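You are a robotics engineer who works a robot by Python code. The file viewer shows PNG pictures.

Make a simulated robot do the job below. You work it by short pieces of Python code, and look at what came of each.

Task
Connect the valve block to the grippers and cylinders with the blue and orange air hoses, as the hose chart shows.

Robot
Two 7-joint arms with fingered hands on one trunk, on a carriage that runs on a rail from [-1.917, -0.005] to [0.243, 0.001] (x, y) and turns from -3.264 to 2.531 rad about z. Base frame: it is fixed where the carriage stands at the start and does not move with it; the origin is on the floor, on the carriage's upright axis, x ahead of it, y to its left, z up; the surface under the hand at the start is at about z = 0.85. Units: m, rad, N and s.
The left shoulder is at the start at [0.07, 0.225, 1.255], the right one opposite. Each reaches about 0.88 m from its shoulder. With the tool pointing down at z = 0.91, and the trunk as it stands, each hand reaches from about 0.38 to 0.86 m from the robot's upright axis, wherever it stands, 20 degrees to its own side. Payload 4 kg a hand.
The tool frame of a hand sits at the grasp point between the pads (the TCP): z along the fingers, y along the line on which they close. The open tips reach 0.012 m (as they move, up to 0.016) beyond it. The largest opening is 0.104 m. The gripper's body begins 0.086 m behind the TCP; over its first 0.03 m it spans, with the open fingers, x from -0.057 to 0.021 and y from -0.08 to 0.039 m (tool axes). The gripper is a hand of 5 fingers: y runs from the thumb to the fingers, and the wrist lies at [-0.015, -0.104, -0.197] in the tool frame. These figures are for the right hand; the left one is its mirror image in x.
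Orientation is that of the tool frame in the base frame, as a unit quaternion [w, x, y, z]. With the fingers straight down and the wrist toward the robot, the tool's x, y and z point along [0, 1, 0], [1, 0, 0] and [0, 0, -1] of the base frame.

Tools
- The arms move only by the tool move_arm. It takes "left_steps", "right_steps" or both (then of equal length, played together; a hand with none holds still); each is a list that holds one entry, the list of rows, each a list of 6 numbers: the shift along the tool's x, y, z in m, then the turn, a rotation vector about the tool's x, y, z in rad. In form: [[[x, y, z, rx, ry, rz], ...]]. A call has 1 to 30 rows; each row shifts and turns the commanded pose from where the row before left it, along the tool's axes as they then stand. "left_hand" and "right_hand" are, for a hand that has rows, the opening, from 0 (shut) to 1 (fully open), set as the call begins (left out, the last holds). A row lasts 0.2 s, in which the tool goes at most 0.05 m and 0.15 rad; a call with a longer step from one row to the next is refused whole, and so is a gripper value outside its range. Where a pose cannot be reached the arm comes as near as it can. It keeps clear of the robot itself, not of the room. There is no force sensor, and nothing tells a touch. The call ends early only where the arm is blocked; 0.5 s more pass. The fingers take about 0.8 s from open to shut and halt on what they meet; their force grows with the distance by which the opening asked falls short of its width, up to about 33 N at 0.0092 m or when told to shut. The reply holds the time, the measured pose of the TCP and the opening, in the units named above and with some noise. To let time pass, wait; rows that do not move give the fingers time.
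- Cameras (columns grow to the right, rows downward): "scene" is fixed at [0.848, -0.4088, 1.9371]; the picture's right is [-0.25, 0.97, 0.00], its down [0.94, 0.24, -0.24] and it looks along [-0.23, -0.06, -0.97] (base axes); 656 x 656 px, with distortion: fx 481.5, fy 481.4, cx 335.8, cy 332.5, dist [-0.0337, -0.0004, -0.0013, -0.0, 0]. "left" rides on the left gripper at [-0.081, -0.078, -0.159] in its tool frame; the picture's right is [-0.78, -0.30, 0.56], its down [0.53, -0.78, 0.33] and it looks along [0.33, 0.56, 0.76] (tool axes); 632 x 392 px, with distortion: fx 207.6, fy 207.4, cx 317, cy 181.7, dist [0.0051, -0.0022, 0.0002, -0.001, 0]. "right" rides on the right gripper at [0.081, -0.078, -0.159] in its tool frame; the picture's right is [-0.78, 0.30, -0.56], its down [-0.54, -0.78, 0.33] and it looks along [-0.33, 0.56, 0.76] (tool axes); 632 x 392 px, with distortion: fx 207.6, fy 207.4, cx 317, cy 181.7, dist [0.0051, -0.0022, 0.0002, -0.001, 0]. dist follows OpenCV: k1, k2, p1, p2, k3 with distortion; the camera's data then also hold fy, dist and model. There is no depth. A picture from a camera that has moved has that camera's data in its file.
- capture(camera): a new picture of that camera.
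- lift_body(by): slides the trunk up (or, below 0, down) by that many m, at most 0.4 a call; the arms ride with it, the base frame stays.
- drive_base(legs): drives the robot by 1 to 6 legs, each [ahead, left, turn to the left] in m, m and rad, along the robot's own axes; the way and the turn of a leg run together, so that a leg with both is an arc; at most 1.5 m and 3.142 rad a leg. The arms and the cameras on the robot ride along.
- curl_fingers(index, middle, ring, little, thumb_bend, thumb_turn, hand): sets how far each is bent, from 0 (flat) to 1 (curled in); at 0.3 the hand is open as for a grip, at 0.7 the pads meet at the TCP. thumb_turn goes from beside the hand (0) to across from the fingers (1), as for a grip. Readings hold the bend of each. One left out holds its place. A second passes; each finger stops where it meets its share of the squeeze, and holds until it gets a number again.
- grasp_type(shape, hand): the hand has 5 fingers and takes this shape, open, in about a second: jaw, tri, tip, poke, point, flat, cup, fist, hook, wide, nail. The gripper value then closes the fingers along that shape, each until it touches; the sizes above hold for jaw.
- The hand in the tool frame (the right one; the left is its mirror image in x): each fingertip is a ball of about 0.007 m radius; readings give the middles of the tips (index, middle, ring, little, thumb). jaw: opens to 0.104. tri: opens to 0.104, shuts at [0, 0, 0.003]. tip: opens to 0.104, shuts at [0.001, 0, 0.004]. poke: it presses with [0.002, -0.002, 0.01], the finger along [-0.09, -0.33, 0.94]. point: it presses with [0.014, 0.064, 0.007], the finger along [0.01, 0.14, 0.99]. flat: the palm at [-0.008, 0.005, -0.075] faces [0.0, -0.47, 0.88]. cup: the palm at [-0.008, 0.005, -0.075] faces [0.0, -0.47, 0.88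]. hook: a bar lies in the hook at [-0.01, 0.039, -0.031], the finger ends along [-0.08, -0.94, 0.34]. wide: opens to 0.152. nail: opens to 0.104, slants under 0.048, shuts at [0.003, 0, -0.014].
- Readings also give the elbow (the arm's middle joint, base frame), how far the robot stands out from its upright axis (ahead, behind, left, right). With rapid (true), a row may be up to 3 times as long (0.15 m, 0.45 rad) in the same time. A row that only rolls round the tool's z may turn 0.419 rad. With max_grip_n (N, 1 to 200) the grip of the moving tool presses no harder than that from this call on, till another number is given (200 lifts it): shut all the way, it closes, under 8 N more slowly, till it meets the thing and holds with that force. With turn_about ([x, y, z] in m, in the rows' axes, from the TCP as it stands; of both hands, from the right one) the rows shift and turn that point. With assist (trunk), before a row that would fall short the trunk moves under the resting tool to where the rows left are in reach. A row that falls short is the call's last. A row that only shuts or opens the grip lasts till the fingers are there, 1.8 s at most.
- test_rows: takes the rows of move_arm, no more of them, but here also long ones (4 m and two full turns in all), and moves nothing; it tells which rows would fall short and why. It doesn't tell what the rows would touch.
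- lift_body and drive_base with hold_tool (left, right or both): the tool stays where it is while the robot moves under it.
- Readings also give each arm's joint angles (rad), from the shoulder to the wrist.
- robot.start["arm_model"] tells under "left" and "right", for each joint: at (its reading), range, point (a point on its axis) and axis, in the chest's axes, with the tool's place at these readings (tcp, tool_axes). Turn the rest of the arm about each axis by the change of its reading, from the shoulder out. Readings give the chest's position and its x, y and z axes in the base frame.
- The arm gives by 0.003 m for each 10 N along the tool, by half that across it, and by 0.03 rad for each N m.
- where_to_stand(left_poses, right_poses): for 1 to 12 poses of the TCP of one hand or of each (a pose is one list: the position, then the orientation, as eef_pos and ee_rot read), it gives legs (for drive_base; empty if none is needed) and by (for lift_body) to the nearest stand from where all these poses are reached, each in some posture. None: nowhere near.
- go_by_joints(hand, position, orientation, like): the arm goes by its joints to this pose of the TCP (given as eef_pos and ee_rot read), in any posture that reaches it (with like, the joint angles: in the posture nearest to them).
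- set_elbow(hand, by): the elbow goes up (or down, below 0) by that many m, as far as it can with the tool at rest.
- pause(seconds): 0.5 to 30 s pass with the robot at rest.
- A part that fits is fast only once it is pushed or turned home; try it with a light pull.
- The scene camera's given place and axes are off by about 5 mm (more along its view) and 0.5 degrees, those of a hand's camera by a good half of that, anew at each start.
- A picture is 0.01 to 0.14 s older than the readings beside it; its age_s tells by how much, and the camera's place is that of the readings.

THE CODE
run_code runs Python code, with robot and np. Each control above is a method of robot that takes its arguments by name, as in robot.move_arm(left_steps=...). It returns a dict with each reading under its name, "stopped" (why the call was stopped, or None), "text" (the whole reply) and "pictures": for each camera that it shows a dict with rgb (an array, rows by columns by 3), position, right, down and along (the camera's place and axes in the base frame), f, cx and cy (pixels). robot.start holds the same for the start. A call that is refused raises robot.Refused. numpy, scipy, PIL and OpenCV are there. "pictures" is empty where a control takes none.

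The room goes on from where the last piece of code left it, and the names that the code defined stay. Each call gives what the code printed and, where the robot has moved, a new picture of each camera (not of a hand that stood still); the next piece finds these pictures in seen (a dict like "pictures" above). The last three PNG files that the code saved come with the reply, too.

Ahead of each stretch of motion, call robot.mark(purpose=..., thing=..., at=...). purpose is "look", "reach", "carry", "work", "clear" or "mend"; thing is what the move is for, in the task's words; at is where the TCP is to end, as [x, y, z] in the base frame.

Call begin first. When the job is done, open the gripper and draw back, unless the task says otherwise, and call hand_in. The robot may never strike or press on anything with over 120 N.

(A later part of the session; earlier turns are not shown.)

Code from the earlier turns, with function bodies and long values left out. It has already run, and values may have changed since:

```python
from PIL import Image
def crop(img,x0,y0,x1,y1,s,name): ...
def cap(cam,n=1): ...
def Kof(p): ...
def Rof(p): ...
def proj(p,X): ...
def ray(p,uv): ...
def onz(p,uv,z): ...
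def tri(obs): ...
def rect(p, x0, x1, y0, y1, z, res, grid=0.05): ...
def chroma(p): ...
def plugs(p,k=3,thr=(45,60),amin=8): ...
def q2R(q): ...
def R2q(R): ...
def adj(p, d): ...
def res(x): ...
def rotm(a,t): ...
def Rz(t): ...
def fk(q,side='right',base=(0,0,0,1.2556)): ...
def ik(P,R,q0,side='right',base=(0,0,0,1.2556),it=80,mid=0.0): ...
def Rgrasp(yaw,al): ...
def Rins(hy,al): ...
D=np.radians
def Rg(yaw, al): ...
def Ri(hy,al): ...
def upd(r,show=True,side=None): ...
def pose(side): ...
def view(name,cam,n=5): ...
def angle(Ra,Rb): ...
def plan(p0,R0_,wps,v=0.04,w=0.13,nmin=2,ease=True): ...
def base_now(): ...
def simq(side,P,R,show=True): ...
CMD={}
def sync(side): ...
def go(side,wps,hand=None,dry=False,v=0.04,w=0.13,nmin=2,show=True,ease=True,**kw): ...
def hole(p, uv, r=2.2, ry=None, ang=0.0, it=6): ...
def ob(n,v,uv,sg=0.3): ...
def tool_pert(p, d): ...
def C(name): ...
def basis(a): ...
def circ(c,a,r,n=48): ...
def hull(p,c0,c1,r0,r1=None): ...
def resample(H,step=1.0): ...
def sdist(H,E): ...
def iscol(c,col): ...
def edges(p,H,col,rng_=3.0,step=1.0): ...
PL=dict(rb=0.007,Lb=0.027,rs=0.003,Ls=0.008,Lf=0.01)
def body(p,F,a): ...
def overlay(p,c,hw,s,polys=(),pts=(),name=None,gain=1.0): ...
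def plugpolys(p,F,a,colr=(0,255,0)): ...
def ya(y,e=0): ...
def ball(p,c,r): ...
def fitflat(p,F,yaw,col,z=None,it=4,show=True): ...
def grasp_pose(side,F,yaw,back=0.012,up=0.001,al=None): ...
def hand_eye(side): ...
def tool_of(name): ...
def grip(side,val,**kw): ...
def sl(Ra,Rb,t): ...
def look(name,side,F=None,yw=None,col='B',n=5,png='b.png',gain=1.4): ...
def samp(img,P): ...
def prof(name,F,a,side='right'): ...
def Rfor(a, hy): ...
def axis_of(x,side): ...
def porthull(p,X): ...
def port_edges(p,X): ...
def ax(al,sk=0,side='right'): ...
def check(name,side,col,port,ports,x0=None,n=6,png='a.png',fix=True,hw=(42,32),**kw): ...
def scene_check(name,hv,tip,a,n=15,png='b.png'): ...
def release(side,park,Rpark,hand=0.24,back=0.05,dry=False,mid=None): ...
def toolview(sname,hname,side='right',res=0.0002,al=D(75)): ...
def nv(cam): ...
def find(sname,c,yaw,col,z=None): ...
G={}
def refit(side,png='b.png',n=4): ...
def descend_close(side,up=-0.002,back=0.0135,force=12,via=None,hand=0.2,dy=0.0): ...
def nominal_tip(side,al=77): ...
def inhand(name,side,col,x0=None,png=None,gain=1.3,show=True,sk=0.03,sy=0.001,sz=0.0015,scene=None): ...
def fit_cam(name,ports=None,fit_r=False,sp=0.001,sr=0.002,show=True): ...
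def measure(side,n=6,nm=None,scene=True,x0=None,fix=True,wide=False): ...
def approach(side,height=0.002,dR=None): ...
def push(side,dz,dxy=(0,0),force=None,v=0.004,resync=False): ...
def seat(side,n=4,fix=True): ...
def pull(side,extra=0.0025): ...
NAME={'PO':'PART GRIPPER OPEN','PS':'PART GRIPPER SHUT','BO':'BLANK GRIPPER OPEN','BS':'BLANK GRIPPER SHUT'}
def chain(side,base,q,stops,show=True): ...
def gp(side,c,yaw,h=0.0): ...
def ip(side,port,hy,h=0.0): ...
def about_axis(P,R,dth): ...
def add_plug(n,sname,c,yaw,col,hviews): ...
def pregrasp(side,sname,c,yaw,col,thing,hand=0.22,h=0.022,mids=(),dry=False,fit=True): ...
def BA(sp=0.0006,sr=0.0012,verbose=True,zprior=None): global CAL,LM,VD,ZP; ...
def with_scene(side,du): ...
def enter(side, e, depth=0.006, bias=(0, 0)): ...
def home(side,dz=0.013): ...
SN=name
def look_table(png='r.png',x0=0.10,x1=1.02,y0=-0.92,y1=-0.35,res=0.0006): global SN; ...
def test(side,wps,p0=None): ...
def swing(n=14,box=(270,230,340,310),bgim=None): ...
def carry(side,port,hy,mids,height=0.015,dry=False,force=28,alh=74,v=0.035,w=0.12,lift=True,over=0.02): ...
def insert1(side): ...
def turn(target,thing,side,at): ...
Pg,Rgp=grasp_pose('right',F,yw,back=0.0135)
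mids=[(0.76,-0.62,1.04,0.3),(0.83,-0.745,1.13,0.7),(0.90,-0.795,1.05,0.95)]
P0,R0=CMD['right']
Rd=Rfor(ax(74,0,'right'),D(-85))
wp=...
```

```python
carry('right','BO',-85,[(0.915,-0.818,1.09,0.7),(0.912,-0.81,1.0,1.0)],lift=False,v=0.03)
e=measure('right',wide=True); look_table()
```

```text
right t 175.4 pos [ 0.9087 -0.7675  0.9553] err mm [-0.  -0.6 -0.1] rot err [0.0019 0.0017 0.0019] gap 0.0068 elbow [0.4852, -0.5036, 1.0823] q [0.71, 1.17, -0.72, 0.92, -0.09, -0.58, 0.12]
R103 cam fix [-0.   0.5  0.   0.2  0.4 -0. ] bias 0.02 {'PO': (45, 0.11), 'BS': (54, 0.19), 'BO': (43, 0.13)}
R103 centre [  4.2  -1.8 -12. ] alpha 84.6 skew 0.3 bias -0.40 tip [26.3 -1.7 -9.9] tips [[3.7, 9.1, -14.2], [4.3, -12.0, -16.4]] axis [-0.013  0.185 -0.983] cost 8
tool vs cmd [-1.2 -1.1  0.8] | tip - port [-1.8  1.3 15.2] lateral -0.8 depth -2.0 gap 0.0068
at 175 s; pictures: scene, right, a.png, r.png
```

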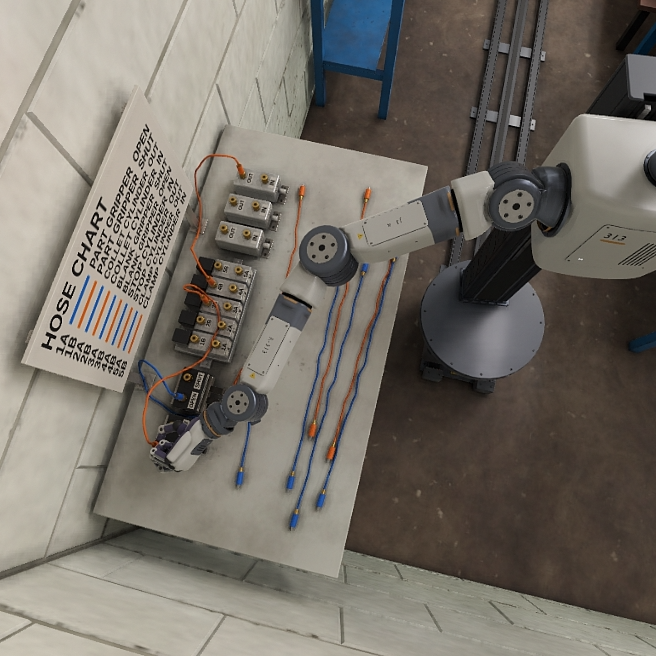

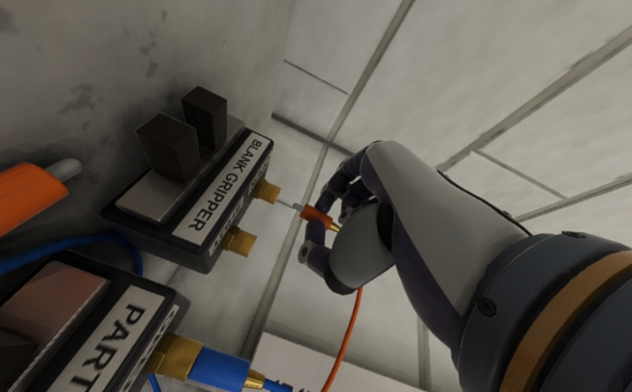

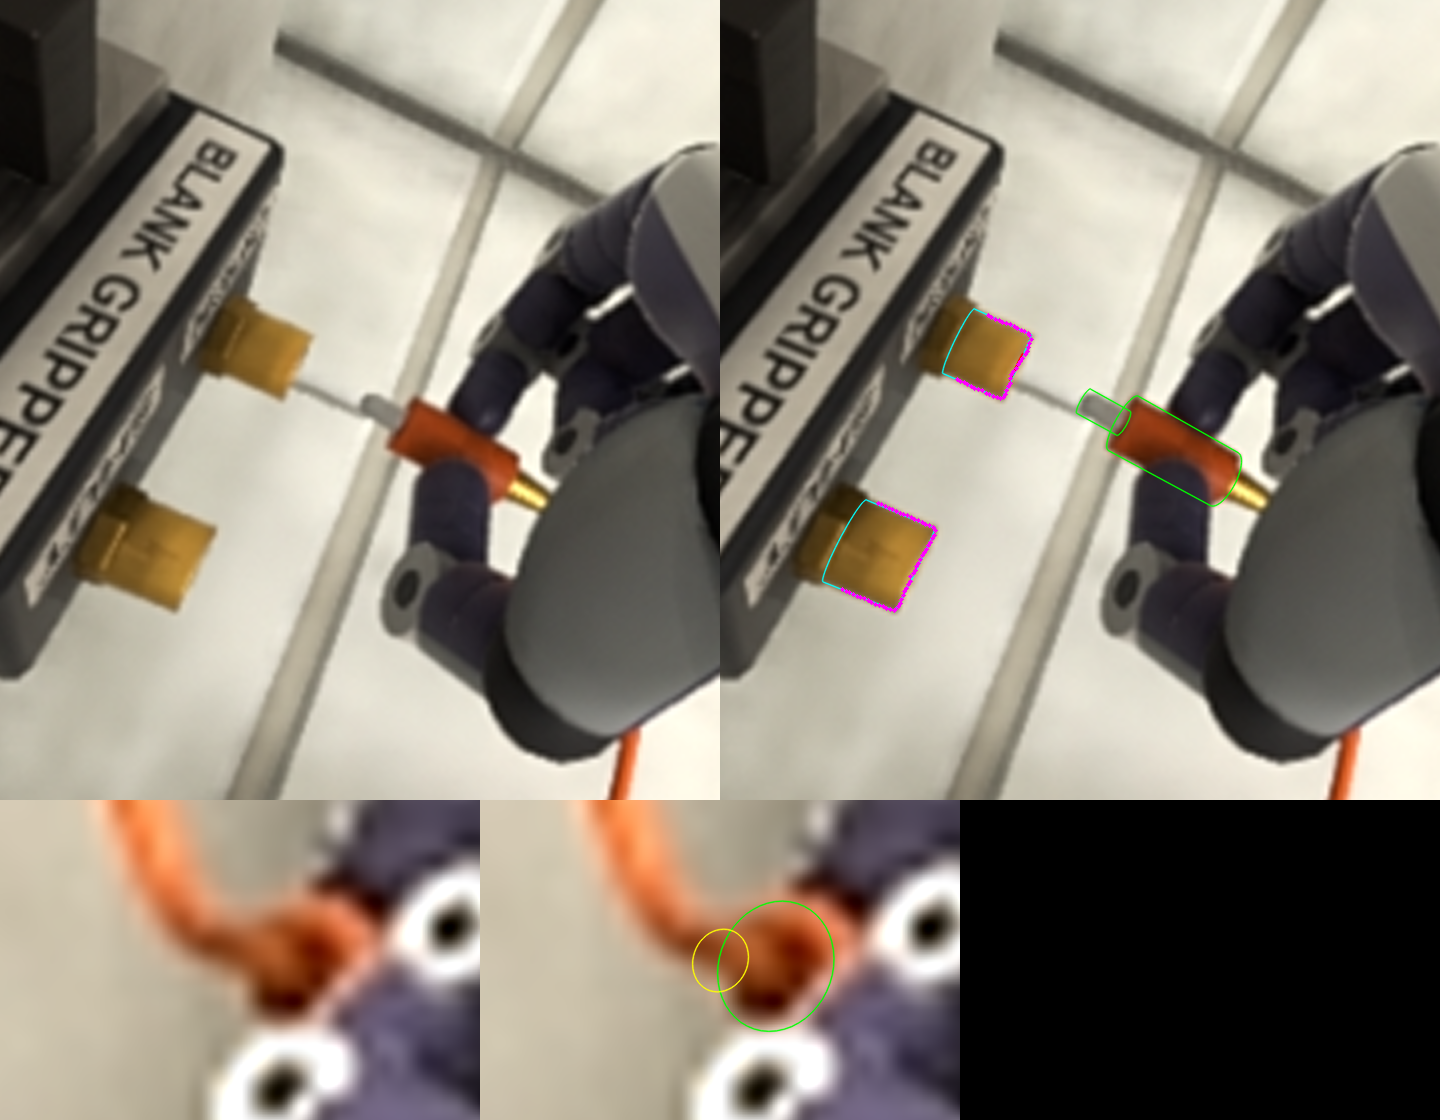

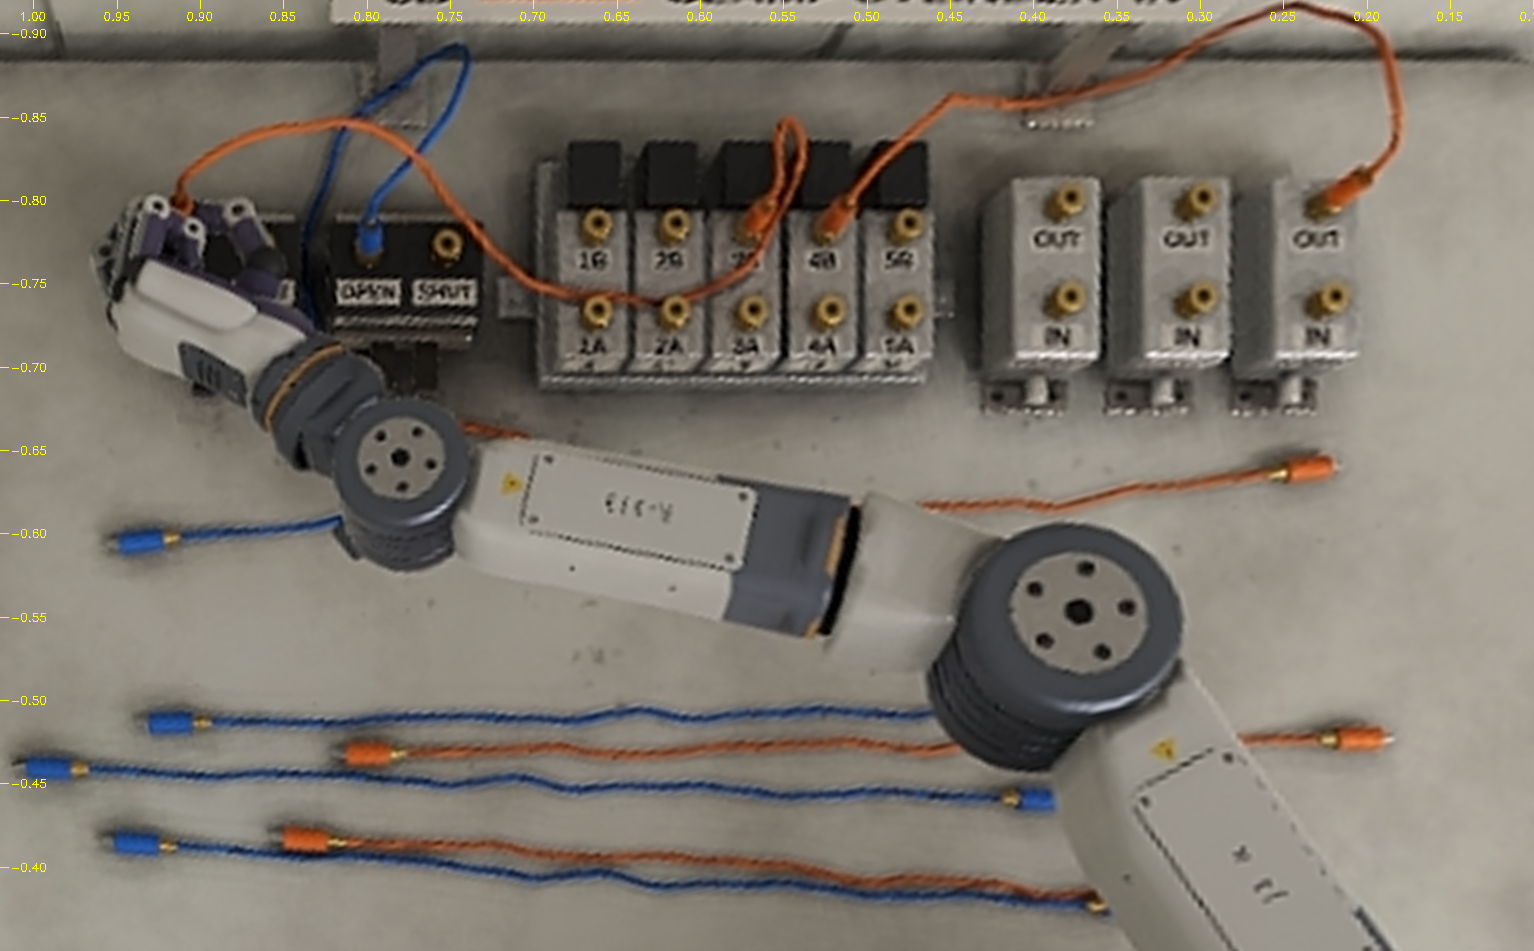

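```python
e=insert1('right')
```

```text
right t 176.3 pos [ 0.9119 -0.7675  0.9424] err mm [ 2.6  1.8 -1.1] rot err [-0.0004  0.0001 -0.0017] gap 0.0068 elbow [0.4899, -0.4996, 1.0744] q [0.7, 1.14, -0.72, 0.88, -0.13, -0.56, 0.15]
R104 cam fix [ 0.   0.1  0.1 -0.2  0.4  0.7] bias 0.03 {'PO': (30, 0.11), 'BS': (53, 0.2), 'BO': (43, 0.11)}
R104 centre [  4.1  -1.7 -11.8] alpha 87.6 skew -0.7 bias -0.37 tip [ 26.3  -1.9 -10.9] tips [[3.7, 9.1, -14.2], [4.3, -12.0, -16.4]] axis [-0.034  0.235 -0.972] cost 9
tool vs cmd [ 0.   0.2 -1.6] | tip - port [-0.3  1.2  1.2] lateral 0.3 depth -1.2 gap 0.0068
R105 cam fix [ 0.  -0.1 -0.   0.2  1.2 -0.9] bias 0.04 {'PO': (43, 0.12), 'BS': (52, 0.11), 'BO': (42, 0.1)}
R105 centre [  3.3  -1.6 -11.6] alpha 83.5 skew -0.2 bias -0.34 tip [25.5 -1.7 -9.1] tips [[3.5, 8.6, -12.8], [2.9, -11.8, -15.5]] axis [-0.02   0.163 -0.986] cost 9
tool vs cmd [-1.4  0.3  3.4] | tip - port [-1.6  2.5 -2.3] lateral -0.1 depth -2.9 gap 0.0055
at 177 s; pictures: scene, right, b.png, a.png
```

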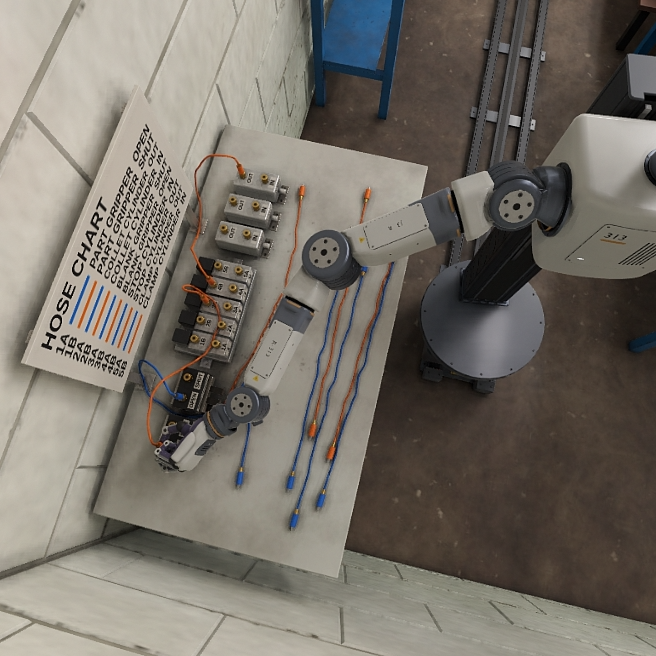

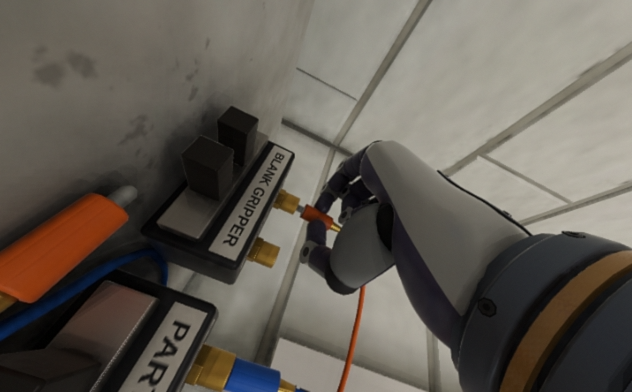

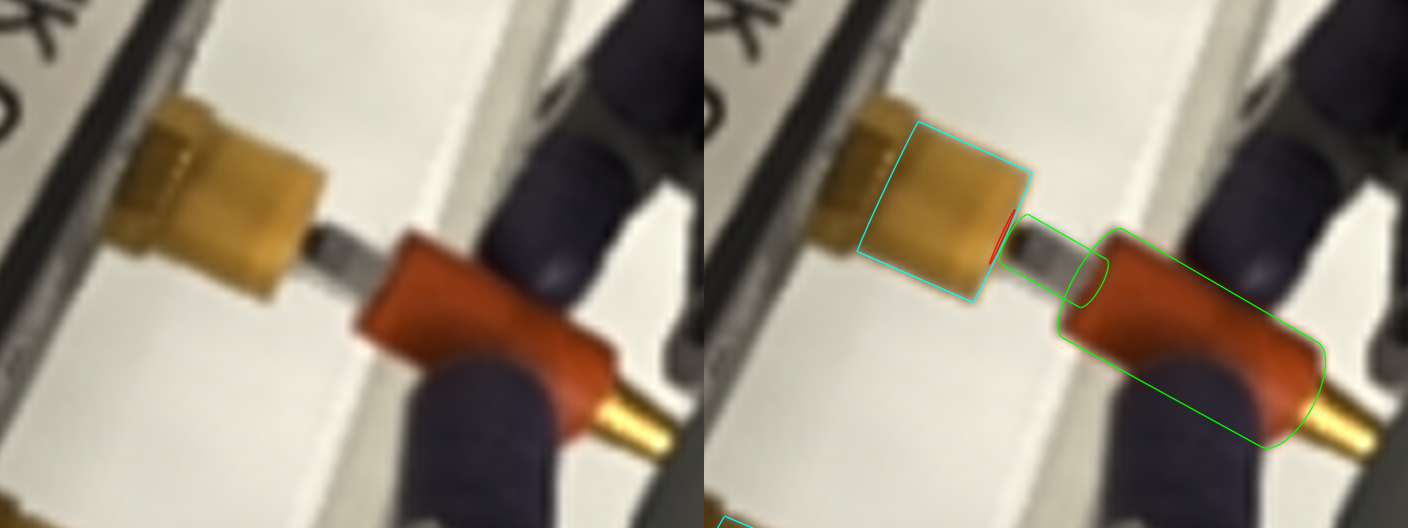

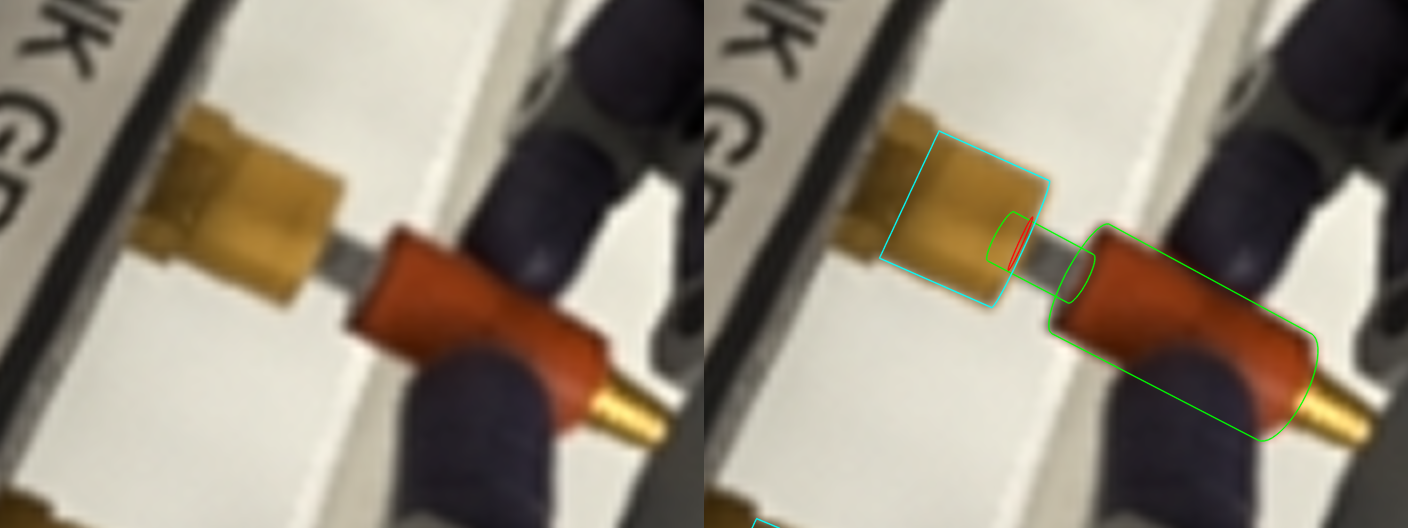

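```python
def home(side,dz=0.013,gain=0.65):
    t_,R_=tool_of(G['view']); ab=R_@G['a']; d=0.022*ab[:2]*gain
    P_,Rc=CMD[side]; wp=[P_+[d[0],d[1],-0.003],P_+[d[0],d[1],-0.008],P_+[d[0],d[1],-dz]]
    rows=[]; pp=P_
    for w in wp: rows.append([float(v) for v in Rc.T@(w-pp)]+[0.,0.,0.]); pp=w
    r=upd(robot.move_arm(**{side+'_steps':[rows]}),show=False); CMD[side]=(pp,Rc)
    if r.get('stopped'): print(r['text'])
    xa,ia=seat(side)
    if xa[0]>0.0012:
        print('not yet home'); Image.fromarray(ia).save('a.png'); return False
    ok,ib=pull(side); Image.fromarray(np.hstack([ia,ib])).save('a.png'); print('holds' if ok else 'CAME UP'); return ok
ok=home('right')
```

```text
R106 gap at port mm 0.6, side 0.2, lean 0.7 deg tool vs cmd [-1.3  0.5  8.2] gap 0.0038
R107 gap at port mm 0.9, side 0.1, lean -0.9 deg tool vs cmd [-0.6  0.1 -0.8] gap 0.0038
holds
at 180 s; pictures: scene, right, a.png
```

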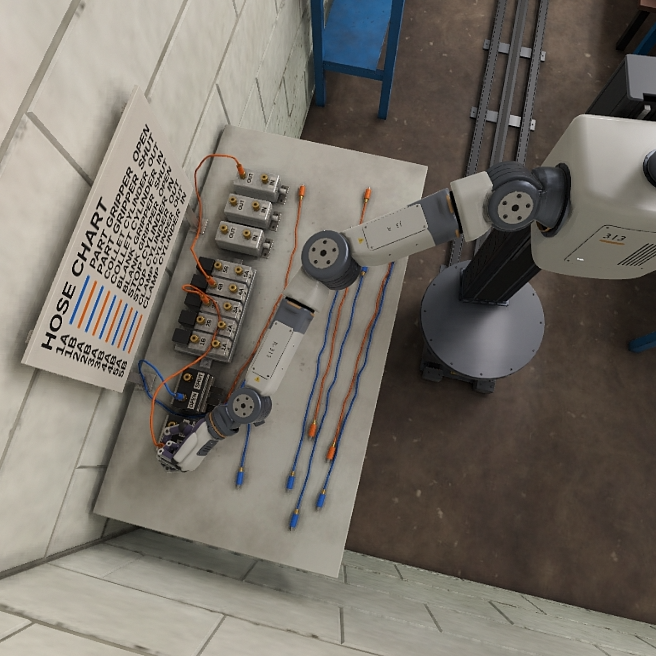

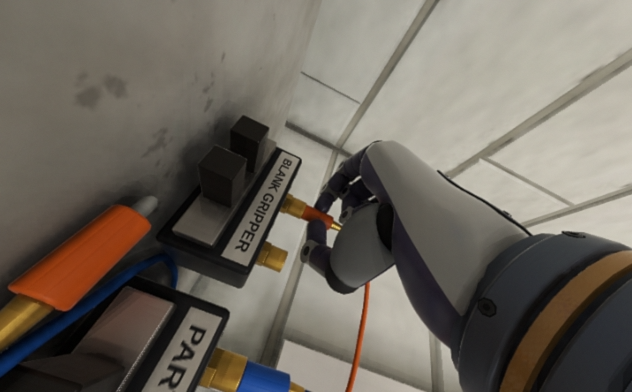

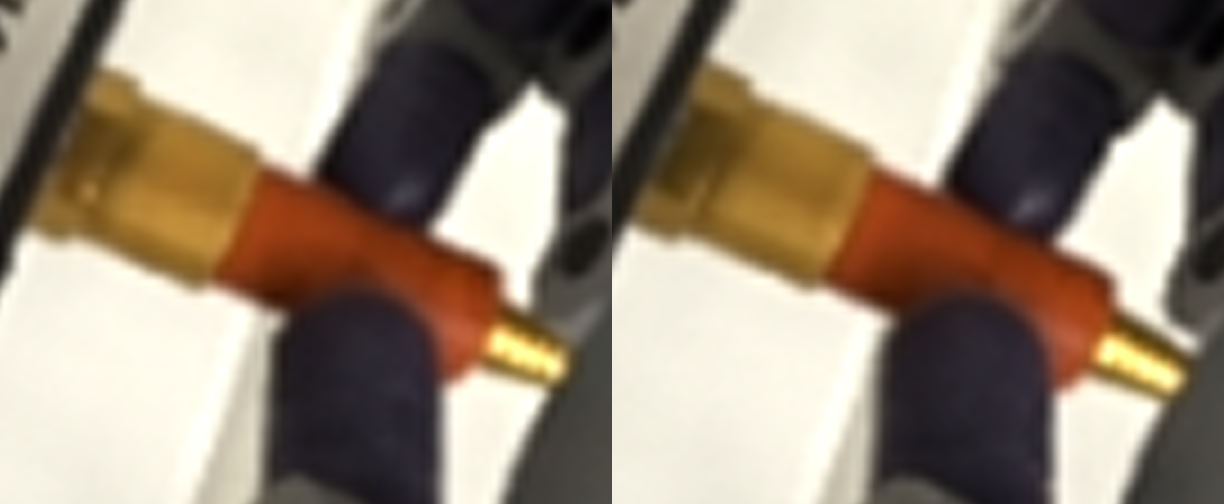

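```python
def next_grasp(side,c,yaw,col,thing,park,frac=0.4,hand=0.22,mid=None,dry=False,sname=None,h=0.022):
    sname=sname or SN
    F,yw=find(sname,c,D(yaw),col); Pg,Rgp=grasp_pose(side,F,yw,back=0.0135); P_,R_=CMD[side]; Rp=sl(R_,Rgp,frac)
    if dry:
        hh=R_[:,2].copy(); hh[2]=0; hh/=np.linalg.norm(hh)
        wp=[(P_-0.02*hh+[0,0,0.004],R_),(P_-0.05*hh+[0,0,0.03],R_)]+(mid or [])+[(np.array(park),Rp),(Pg+[0,0,0.06],Rgp),(Pg,Rgp)]
        rows,P,R=plan(P_,R_,wp); simq(side,P,R); test(side,wp); return
    robot.mark(purpose='clear',thing='plug in '+NAME.get(G['port'],G['port']),at=[round(float(a),3) for a in park])
    release(side,np.array(park),Rp,hand=hand,mid=mid)
    pregrasp(side,sname,(F-PL['Lb']/2*ya(yw))[:2],np.degrees(yw),col,thing,hand=hand,fit=False,h=h)
next_grasp('right',(0.935,-0.595),5,'B','blue hose for BLANK GRIPPER SHUT',(0.915,-0.65,0.985),frac=0.3,dry=True)
next_grasp('right',(0.935,-0.595),5,'B','blue hose for BLANK GRIPPER SHUT',(0.915,-0.65,0.985),frac=0.3)
```

```text
scene: centre [ 0.9352 -0.5948  0.8582] yaw 6.9 37
sim q [ 0.65  0.76 -0.07  0.98  0.1  -1.22  1.41] margin 0.61 err 0.0000 min elbow z 0.996
19 rows: every row is in reach
scene: centre [ 0.9352 -0.5948  0.8582] yaw 6.9 37
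right t 183.1 [0.9163, -0.6484, 0.9859] elbow [0.5074, -0.487, 1.0663] q [ 0.75  1.07 -0.57  1.24  0.   -1.18  0.44]
right t 186.4 pos [ 0.9367 -0.5959  0.8673] err mm [-0.3 -0.3  0.2] rot err [-0.0007 -0.0014 -0.0001] gap 0.0234 elbow [0.5331, -0.4276, 1.0024] q [0.66, 0.79, -0.1, 1.02, 0.14, -1.26, 1.42]
tool [ 0.9369 -0.5961  0.8672] vs cmd mm [-0.1 -0.5  0. ] rot [-0.0014 -0.0001 -0.    ] tips [[0.937, -0.615, 0.8807], [0.932, -0.5778, 0.8822]]
F [ 0.9479 -0.594   0.8582] yaw 5.8 centre in tool [-4.6 -1.   7.9]
at 186 s; pictures: scene, right, b.png
```

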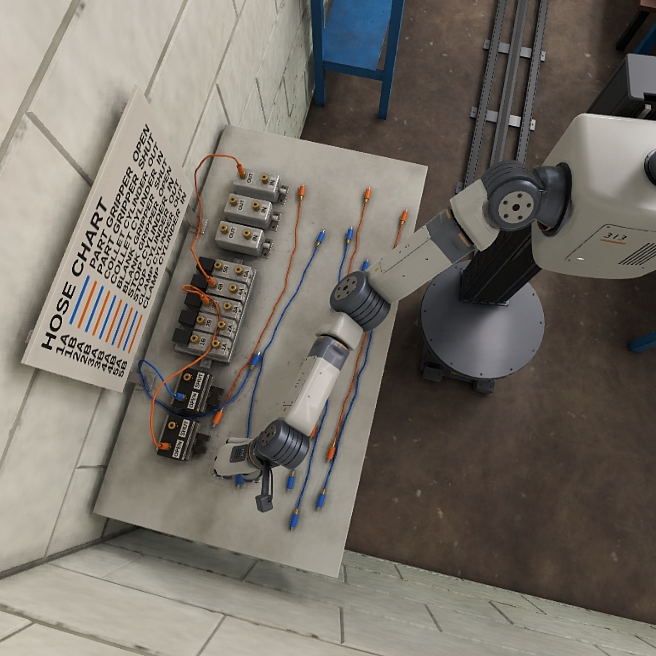

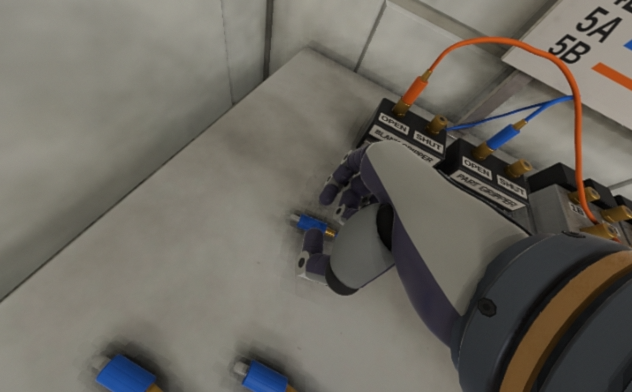

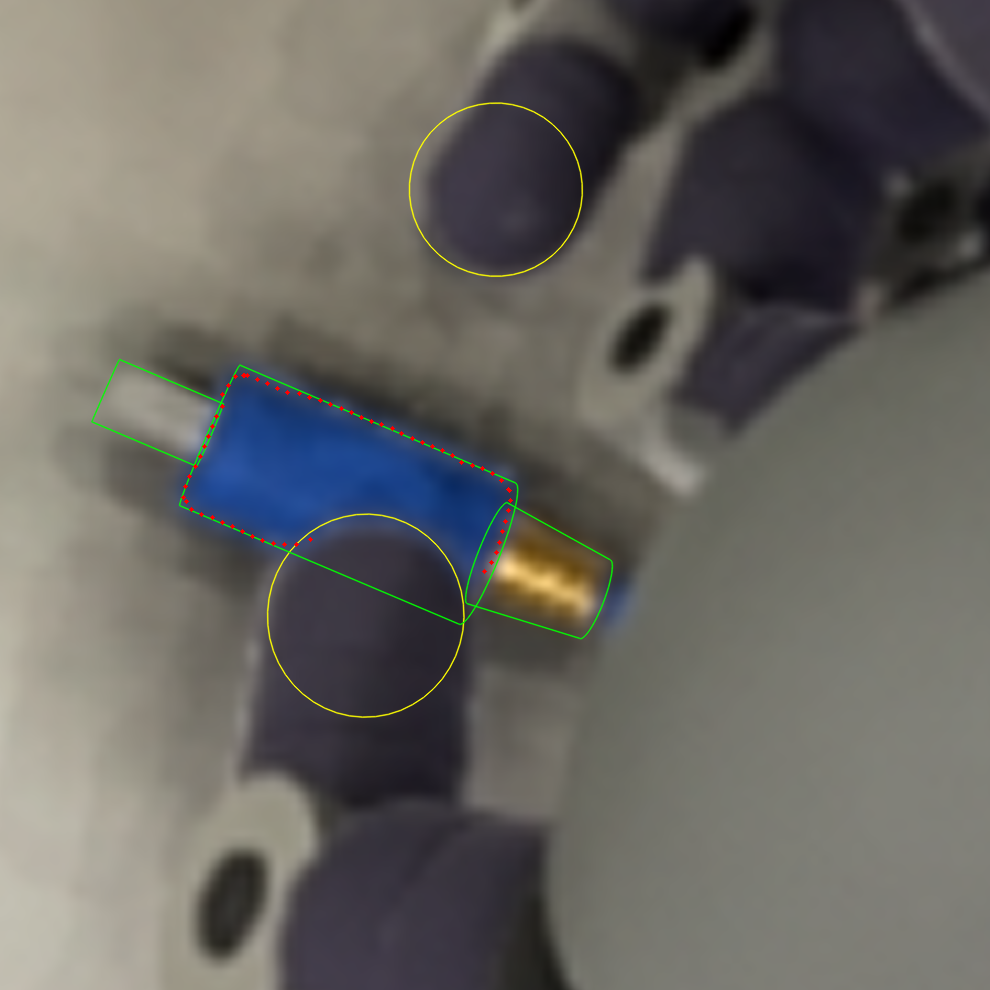

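```python
descend_close('right')
mids=[(0.945,-0.565,0.99,0.15),(0.945,-0.535,1.15,0.45),(0.885,-0.65,1.07,0.85),(0.862,-0.74,0.985,1.0)]
carry('right','BS',-79,mids,dry=True,over=0.008)
```

```text
right t 187.5 pos [ 0.9384 -0.5955  0.8443] err mm [1.4 0.6 2.2] rot err [-0.0038 -0.0035  0.0012] gap 0.0201 elbow [0.5387, -0.4235, 0.9992] q [0.66, 0.76, -0.11, 0.96, 0.11, -1.22, 1.45]
t 188.3 gap 0.0099 tips [[0.0042, 0.0104, -0.0129], [0.0036, -0.0136, -0.0152]] pos [0.9388, -0.5956, 0.8441]
tool [ 0.9382 -0.5965  0.8431] vs cmd mm [ 1.2 -0.4  1. ] rot [-0.0048 -0.0007 -0.0036] tips [[0.9387, -0.6068, 0.8567], [0.935, -0.5831, 0.8586]]
F [ 0.948  -0.5929  0.8582] yaw 6.9 centre in tool [  2.7  -2.3 -15. ]
sim q [ 0.53  1.4  -0.83  1.16 -0.14 -0.54  0.44] margin 0.34 err 0.0000 min elbow z 1.004
20 rows: every row is in reach
at 188 s; pictures: scene, right, b.png
```

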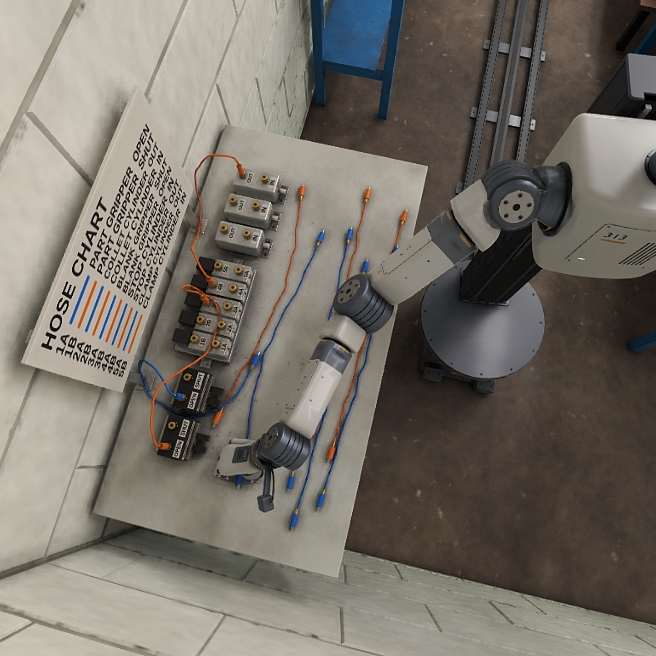

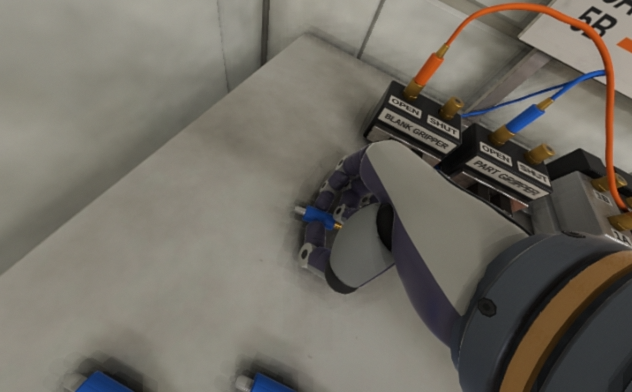

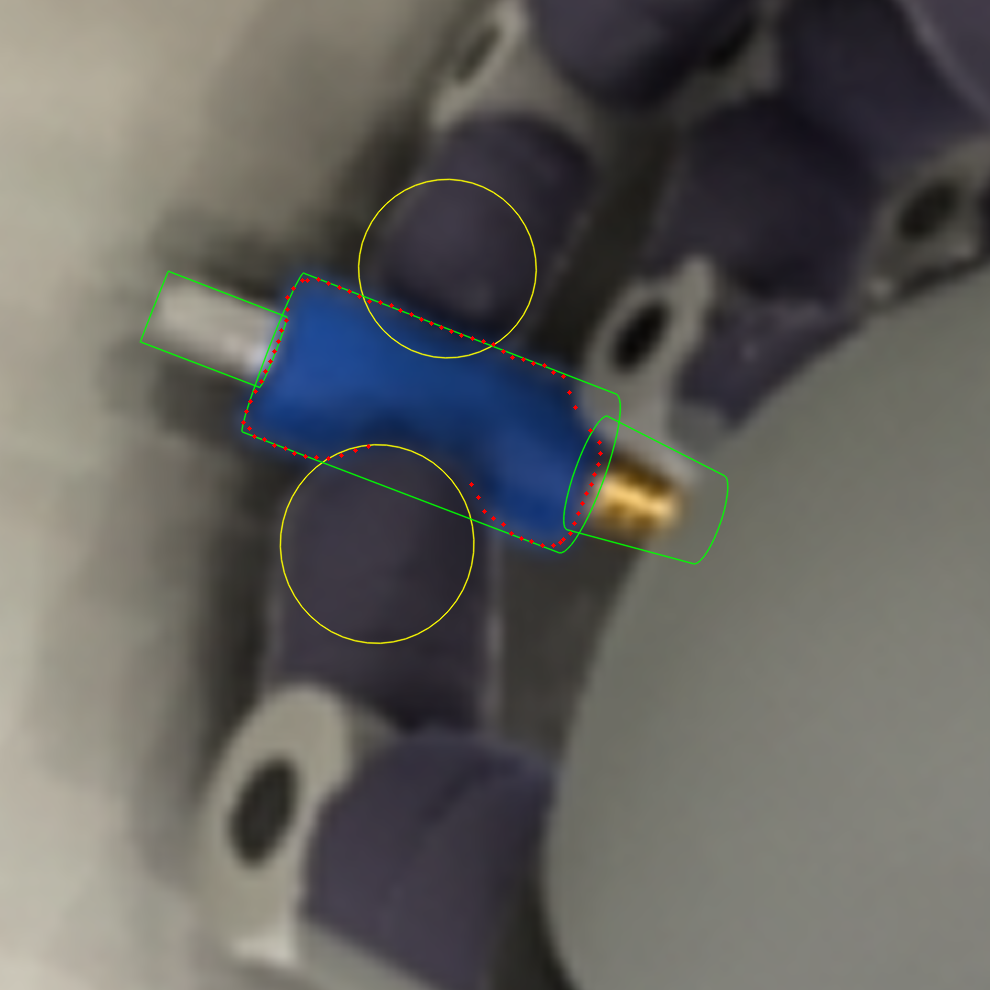

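```python
robot.mark(purpose='carry',thing='blue hose for BLANK GRIPPER SHUT',at=ip('right','BS',-79,0.015)[0].round(3).tolist())
carry('right','BS',-79,mids,over=0.008)
e=measure('right',wide=True); look_table()
```

```text
right t 193.6 pos [ 0.868  -0.7662  0.9558] err mm [ 1.9 -0.1 -0.3] rot err [0.0037 0.0025 0.0015] gap 0.0068 elbow [0.4303, -0.5358, 1.1251] q [0.5, 1.39, -0.78, 1.16, -0.12, -0.54, 0.4]
R110 cam fix [ 0.1  1.4 -0.9 -1.3  0.8  0.8] bias 0.08 {'PS': (72, 0.19), 'PO': (35, 0.21), 'BS': (43, 0.11), 'BO': (20, 0.08)}
R110 centre [  2.   -1.3 -12.7] alpha 71.4 skew -0.3 bias -0.35 tip [23.1 -1.4 -5.6] tips [[3.5, 8.2, -14.4], [2.9, -11.7, -16.0]] axis [ 0.001 -0.043 -0.999] cost 7
tool vs cmd [-0.9  1.  -0.7] | tip - port [-0.3 -1.  16.4] lateral -0.8 depth 0.6 gap 0.0068
at 194 s; pictures: scene, right, a.png, r.png
```

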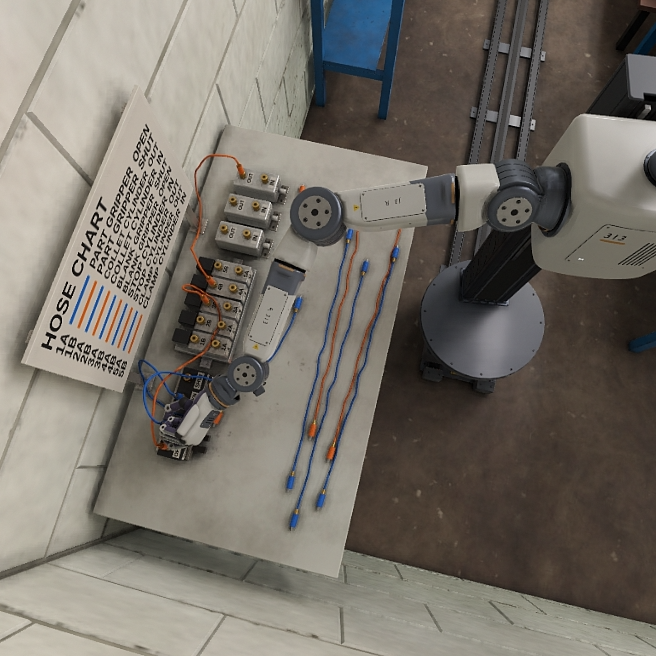

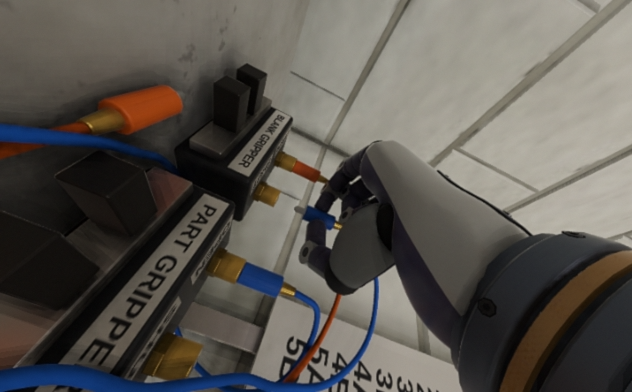

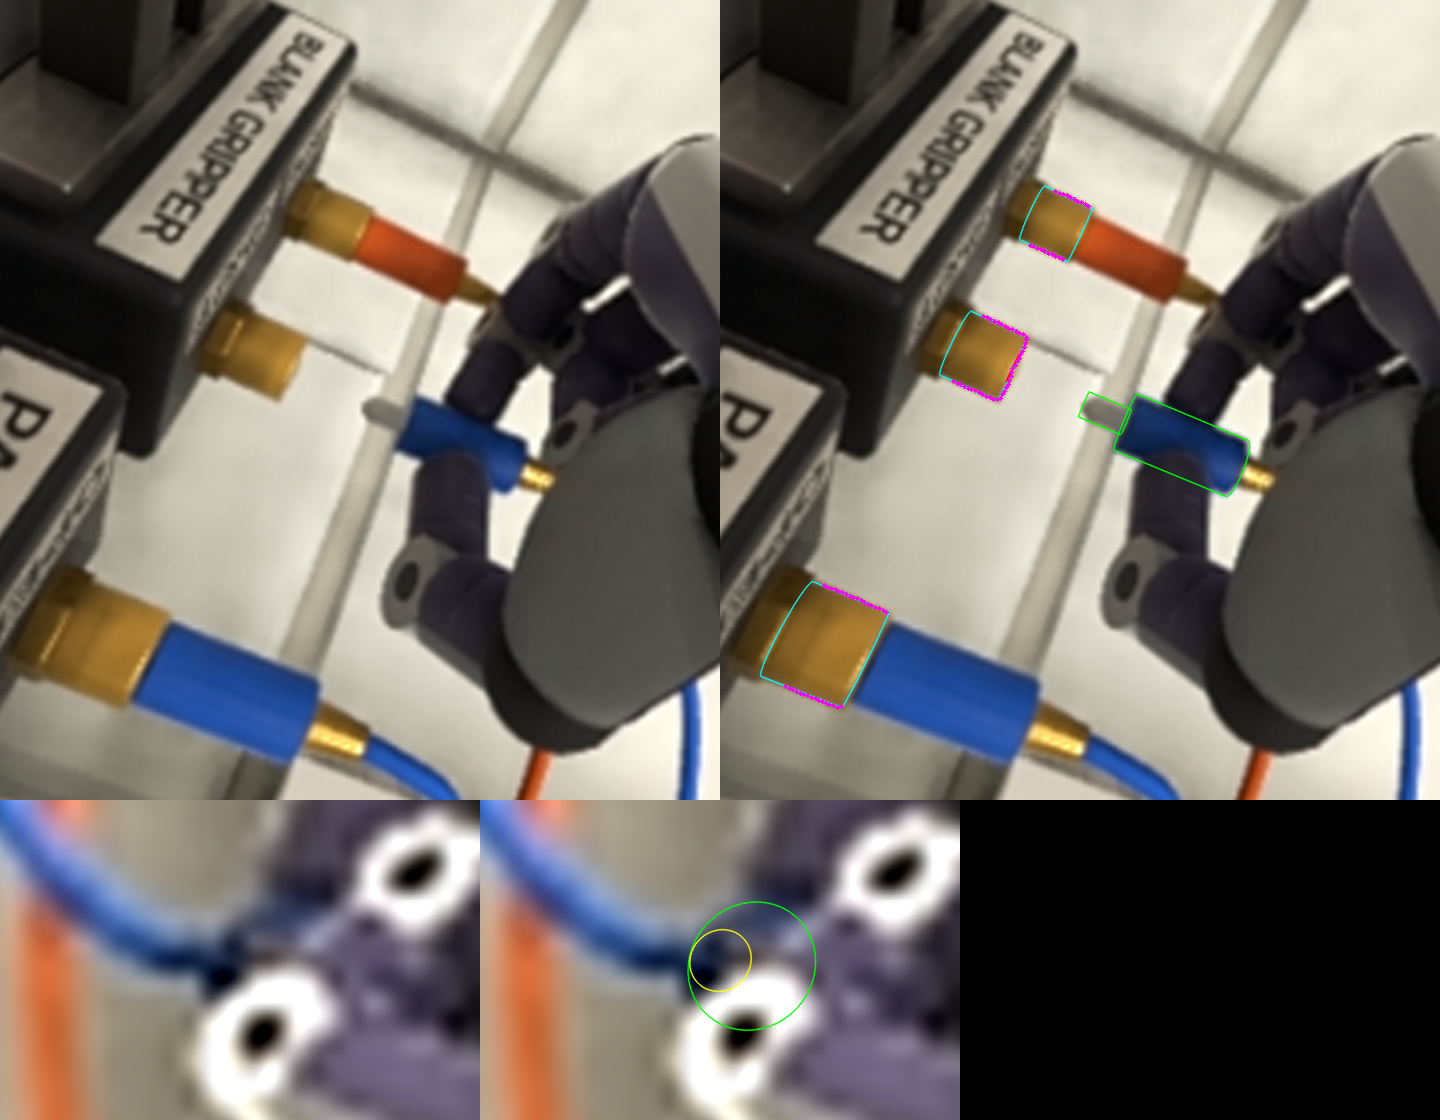

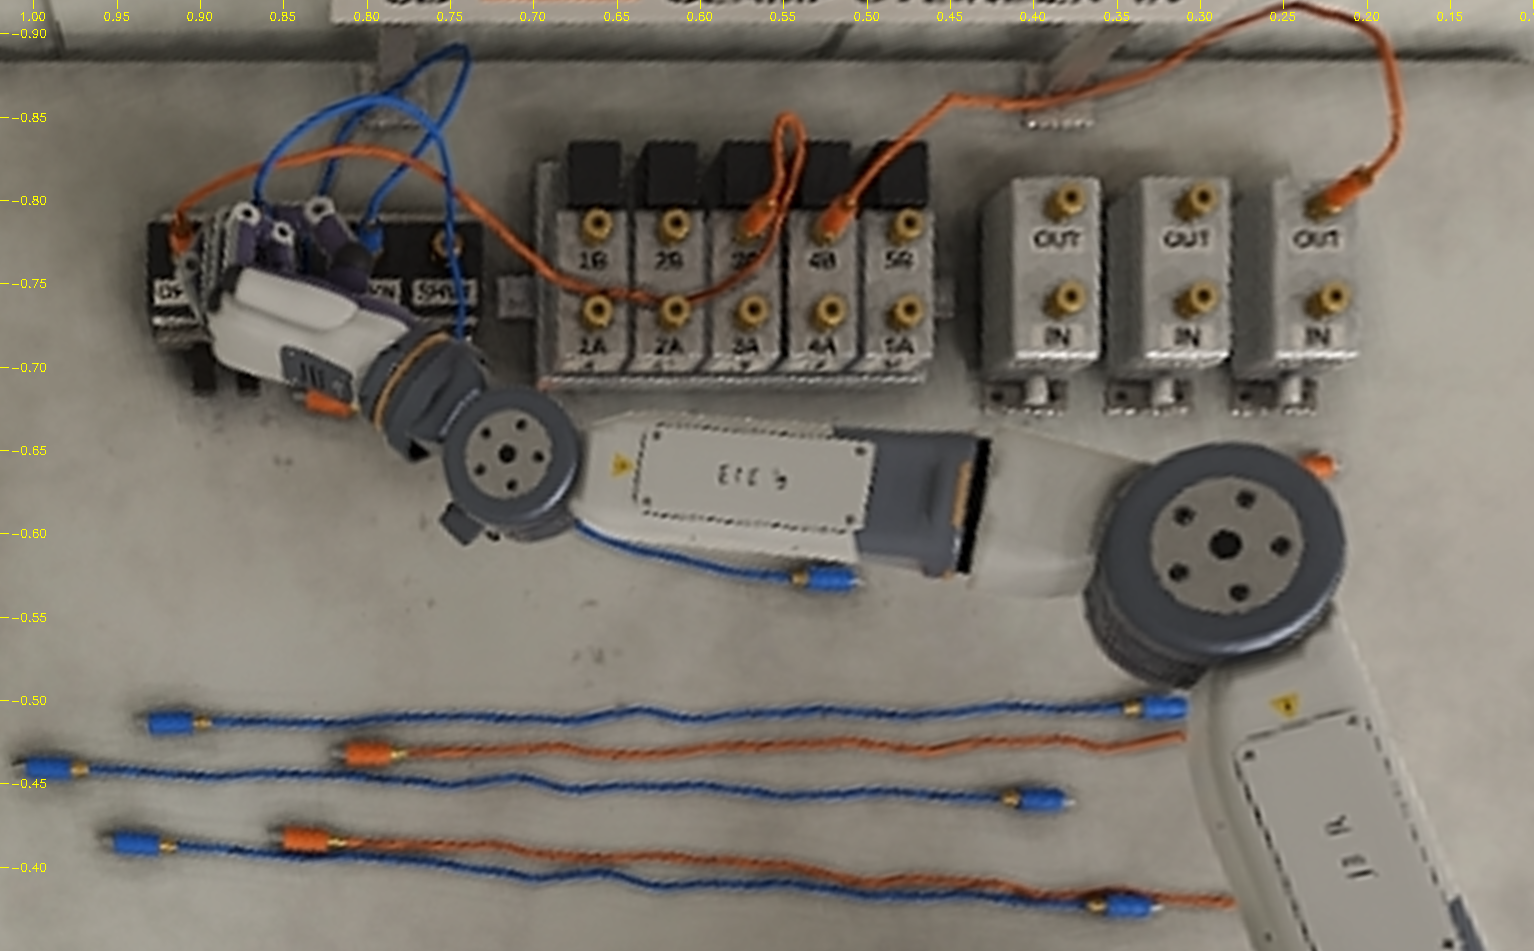

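```python
def insert(side):
    e=insert1(side)
    if e[2]<-0.0014:
        Image.open('a.png').save('b.png'); return home(side)
    print('not entered'); return False
ok=insert('right')
```

```text
right t 194.7 pos [ 0.8683 -0.7639  0.9414] err mm [ 2.7  0.2 -0.1] rot err [ 0.0016 -0.0006  0.0012] gap 0.0068 elbow [0.4328, -0.5312, 1.1158] q [0.48, 1.37, -0.77, 1.14, -0.16, -0.54, 0.44]
R111 cam fix [ 0.1 -0.2 -0.  -0.   1.  -0.3] bias 0.05 {'PS': (65, 0.13), 'PO': (32, 0.11), 'BS': (42, 0.14), 'BO': (20, 0.06)}
R111 centre [  2.   -1.3 -12.6] alpha 72.5 skew -0.8 bias -0.36 tip [23.2 -1.6 -5.9] tips [[3.5, 8.2, -14.4], [2.9, -11.7, -16.0]] axis [-0.011 -0.025 -1.   ] cost 7
tool vs cmd [ 0.5  0.2 -1. ] | tip - port [0.2 0.6 1.5] lateral 0.5 depth -0.3 gap 0.0068
R112 cam fix [ 0.   0.1 -0.4 -1.4  0.6 -0.1] bias 0.04 {'PS': (63, 0.12), 'PO': (33, 0.09), 'BS': (42, 0.06), 'BO': (19, 0.08)}
R112 centre [  1.2  -0.8 -12.6] alpha 72.9 skew -0.4 bias -0.36 tip [22.5 -1.  -6. ] tips [[3.5, 9.0, -13.8], [2.9, -11.7, -16.0]] axis [-0.004 -0.019 -1.   ] cost 8
tool vs cmd [-0.2  0.1  3.1] | tip - port [ 0.3 -0.4 -2.2] lateral -0.0 depth 0.5 gap 0.0071
R113 gap at port mm 0.3, side 0.0, lean 2.7 deg tool vs cmd [-0.7  0.4  8. ] gap 0.0057
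R114 gap at port mm 0.4, side -0.1, lean 0.4 deg tool vs cmd [-0.2 -0.1 -0.9] gap 0.0056
holds
at 198 s; pictures: scene, right, b.png, a.png
```

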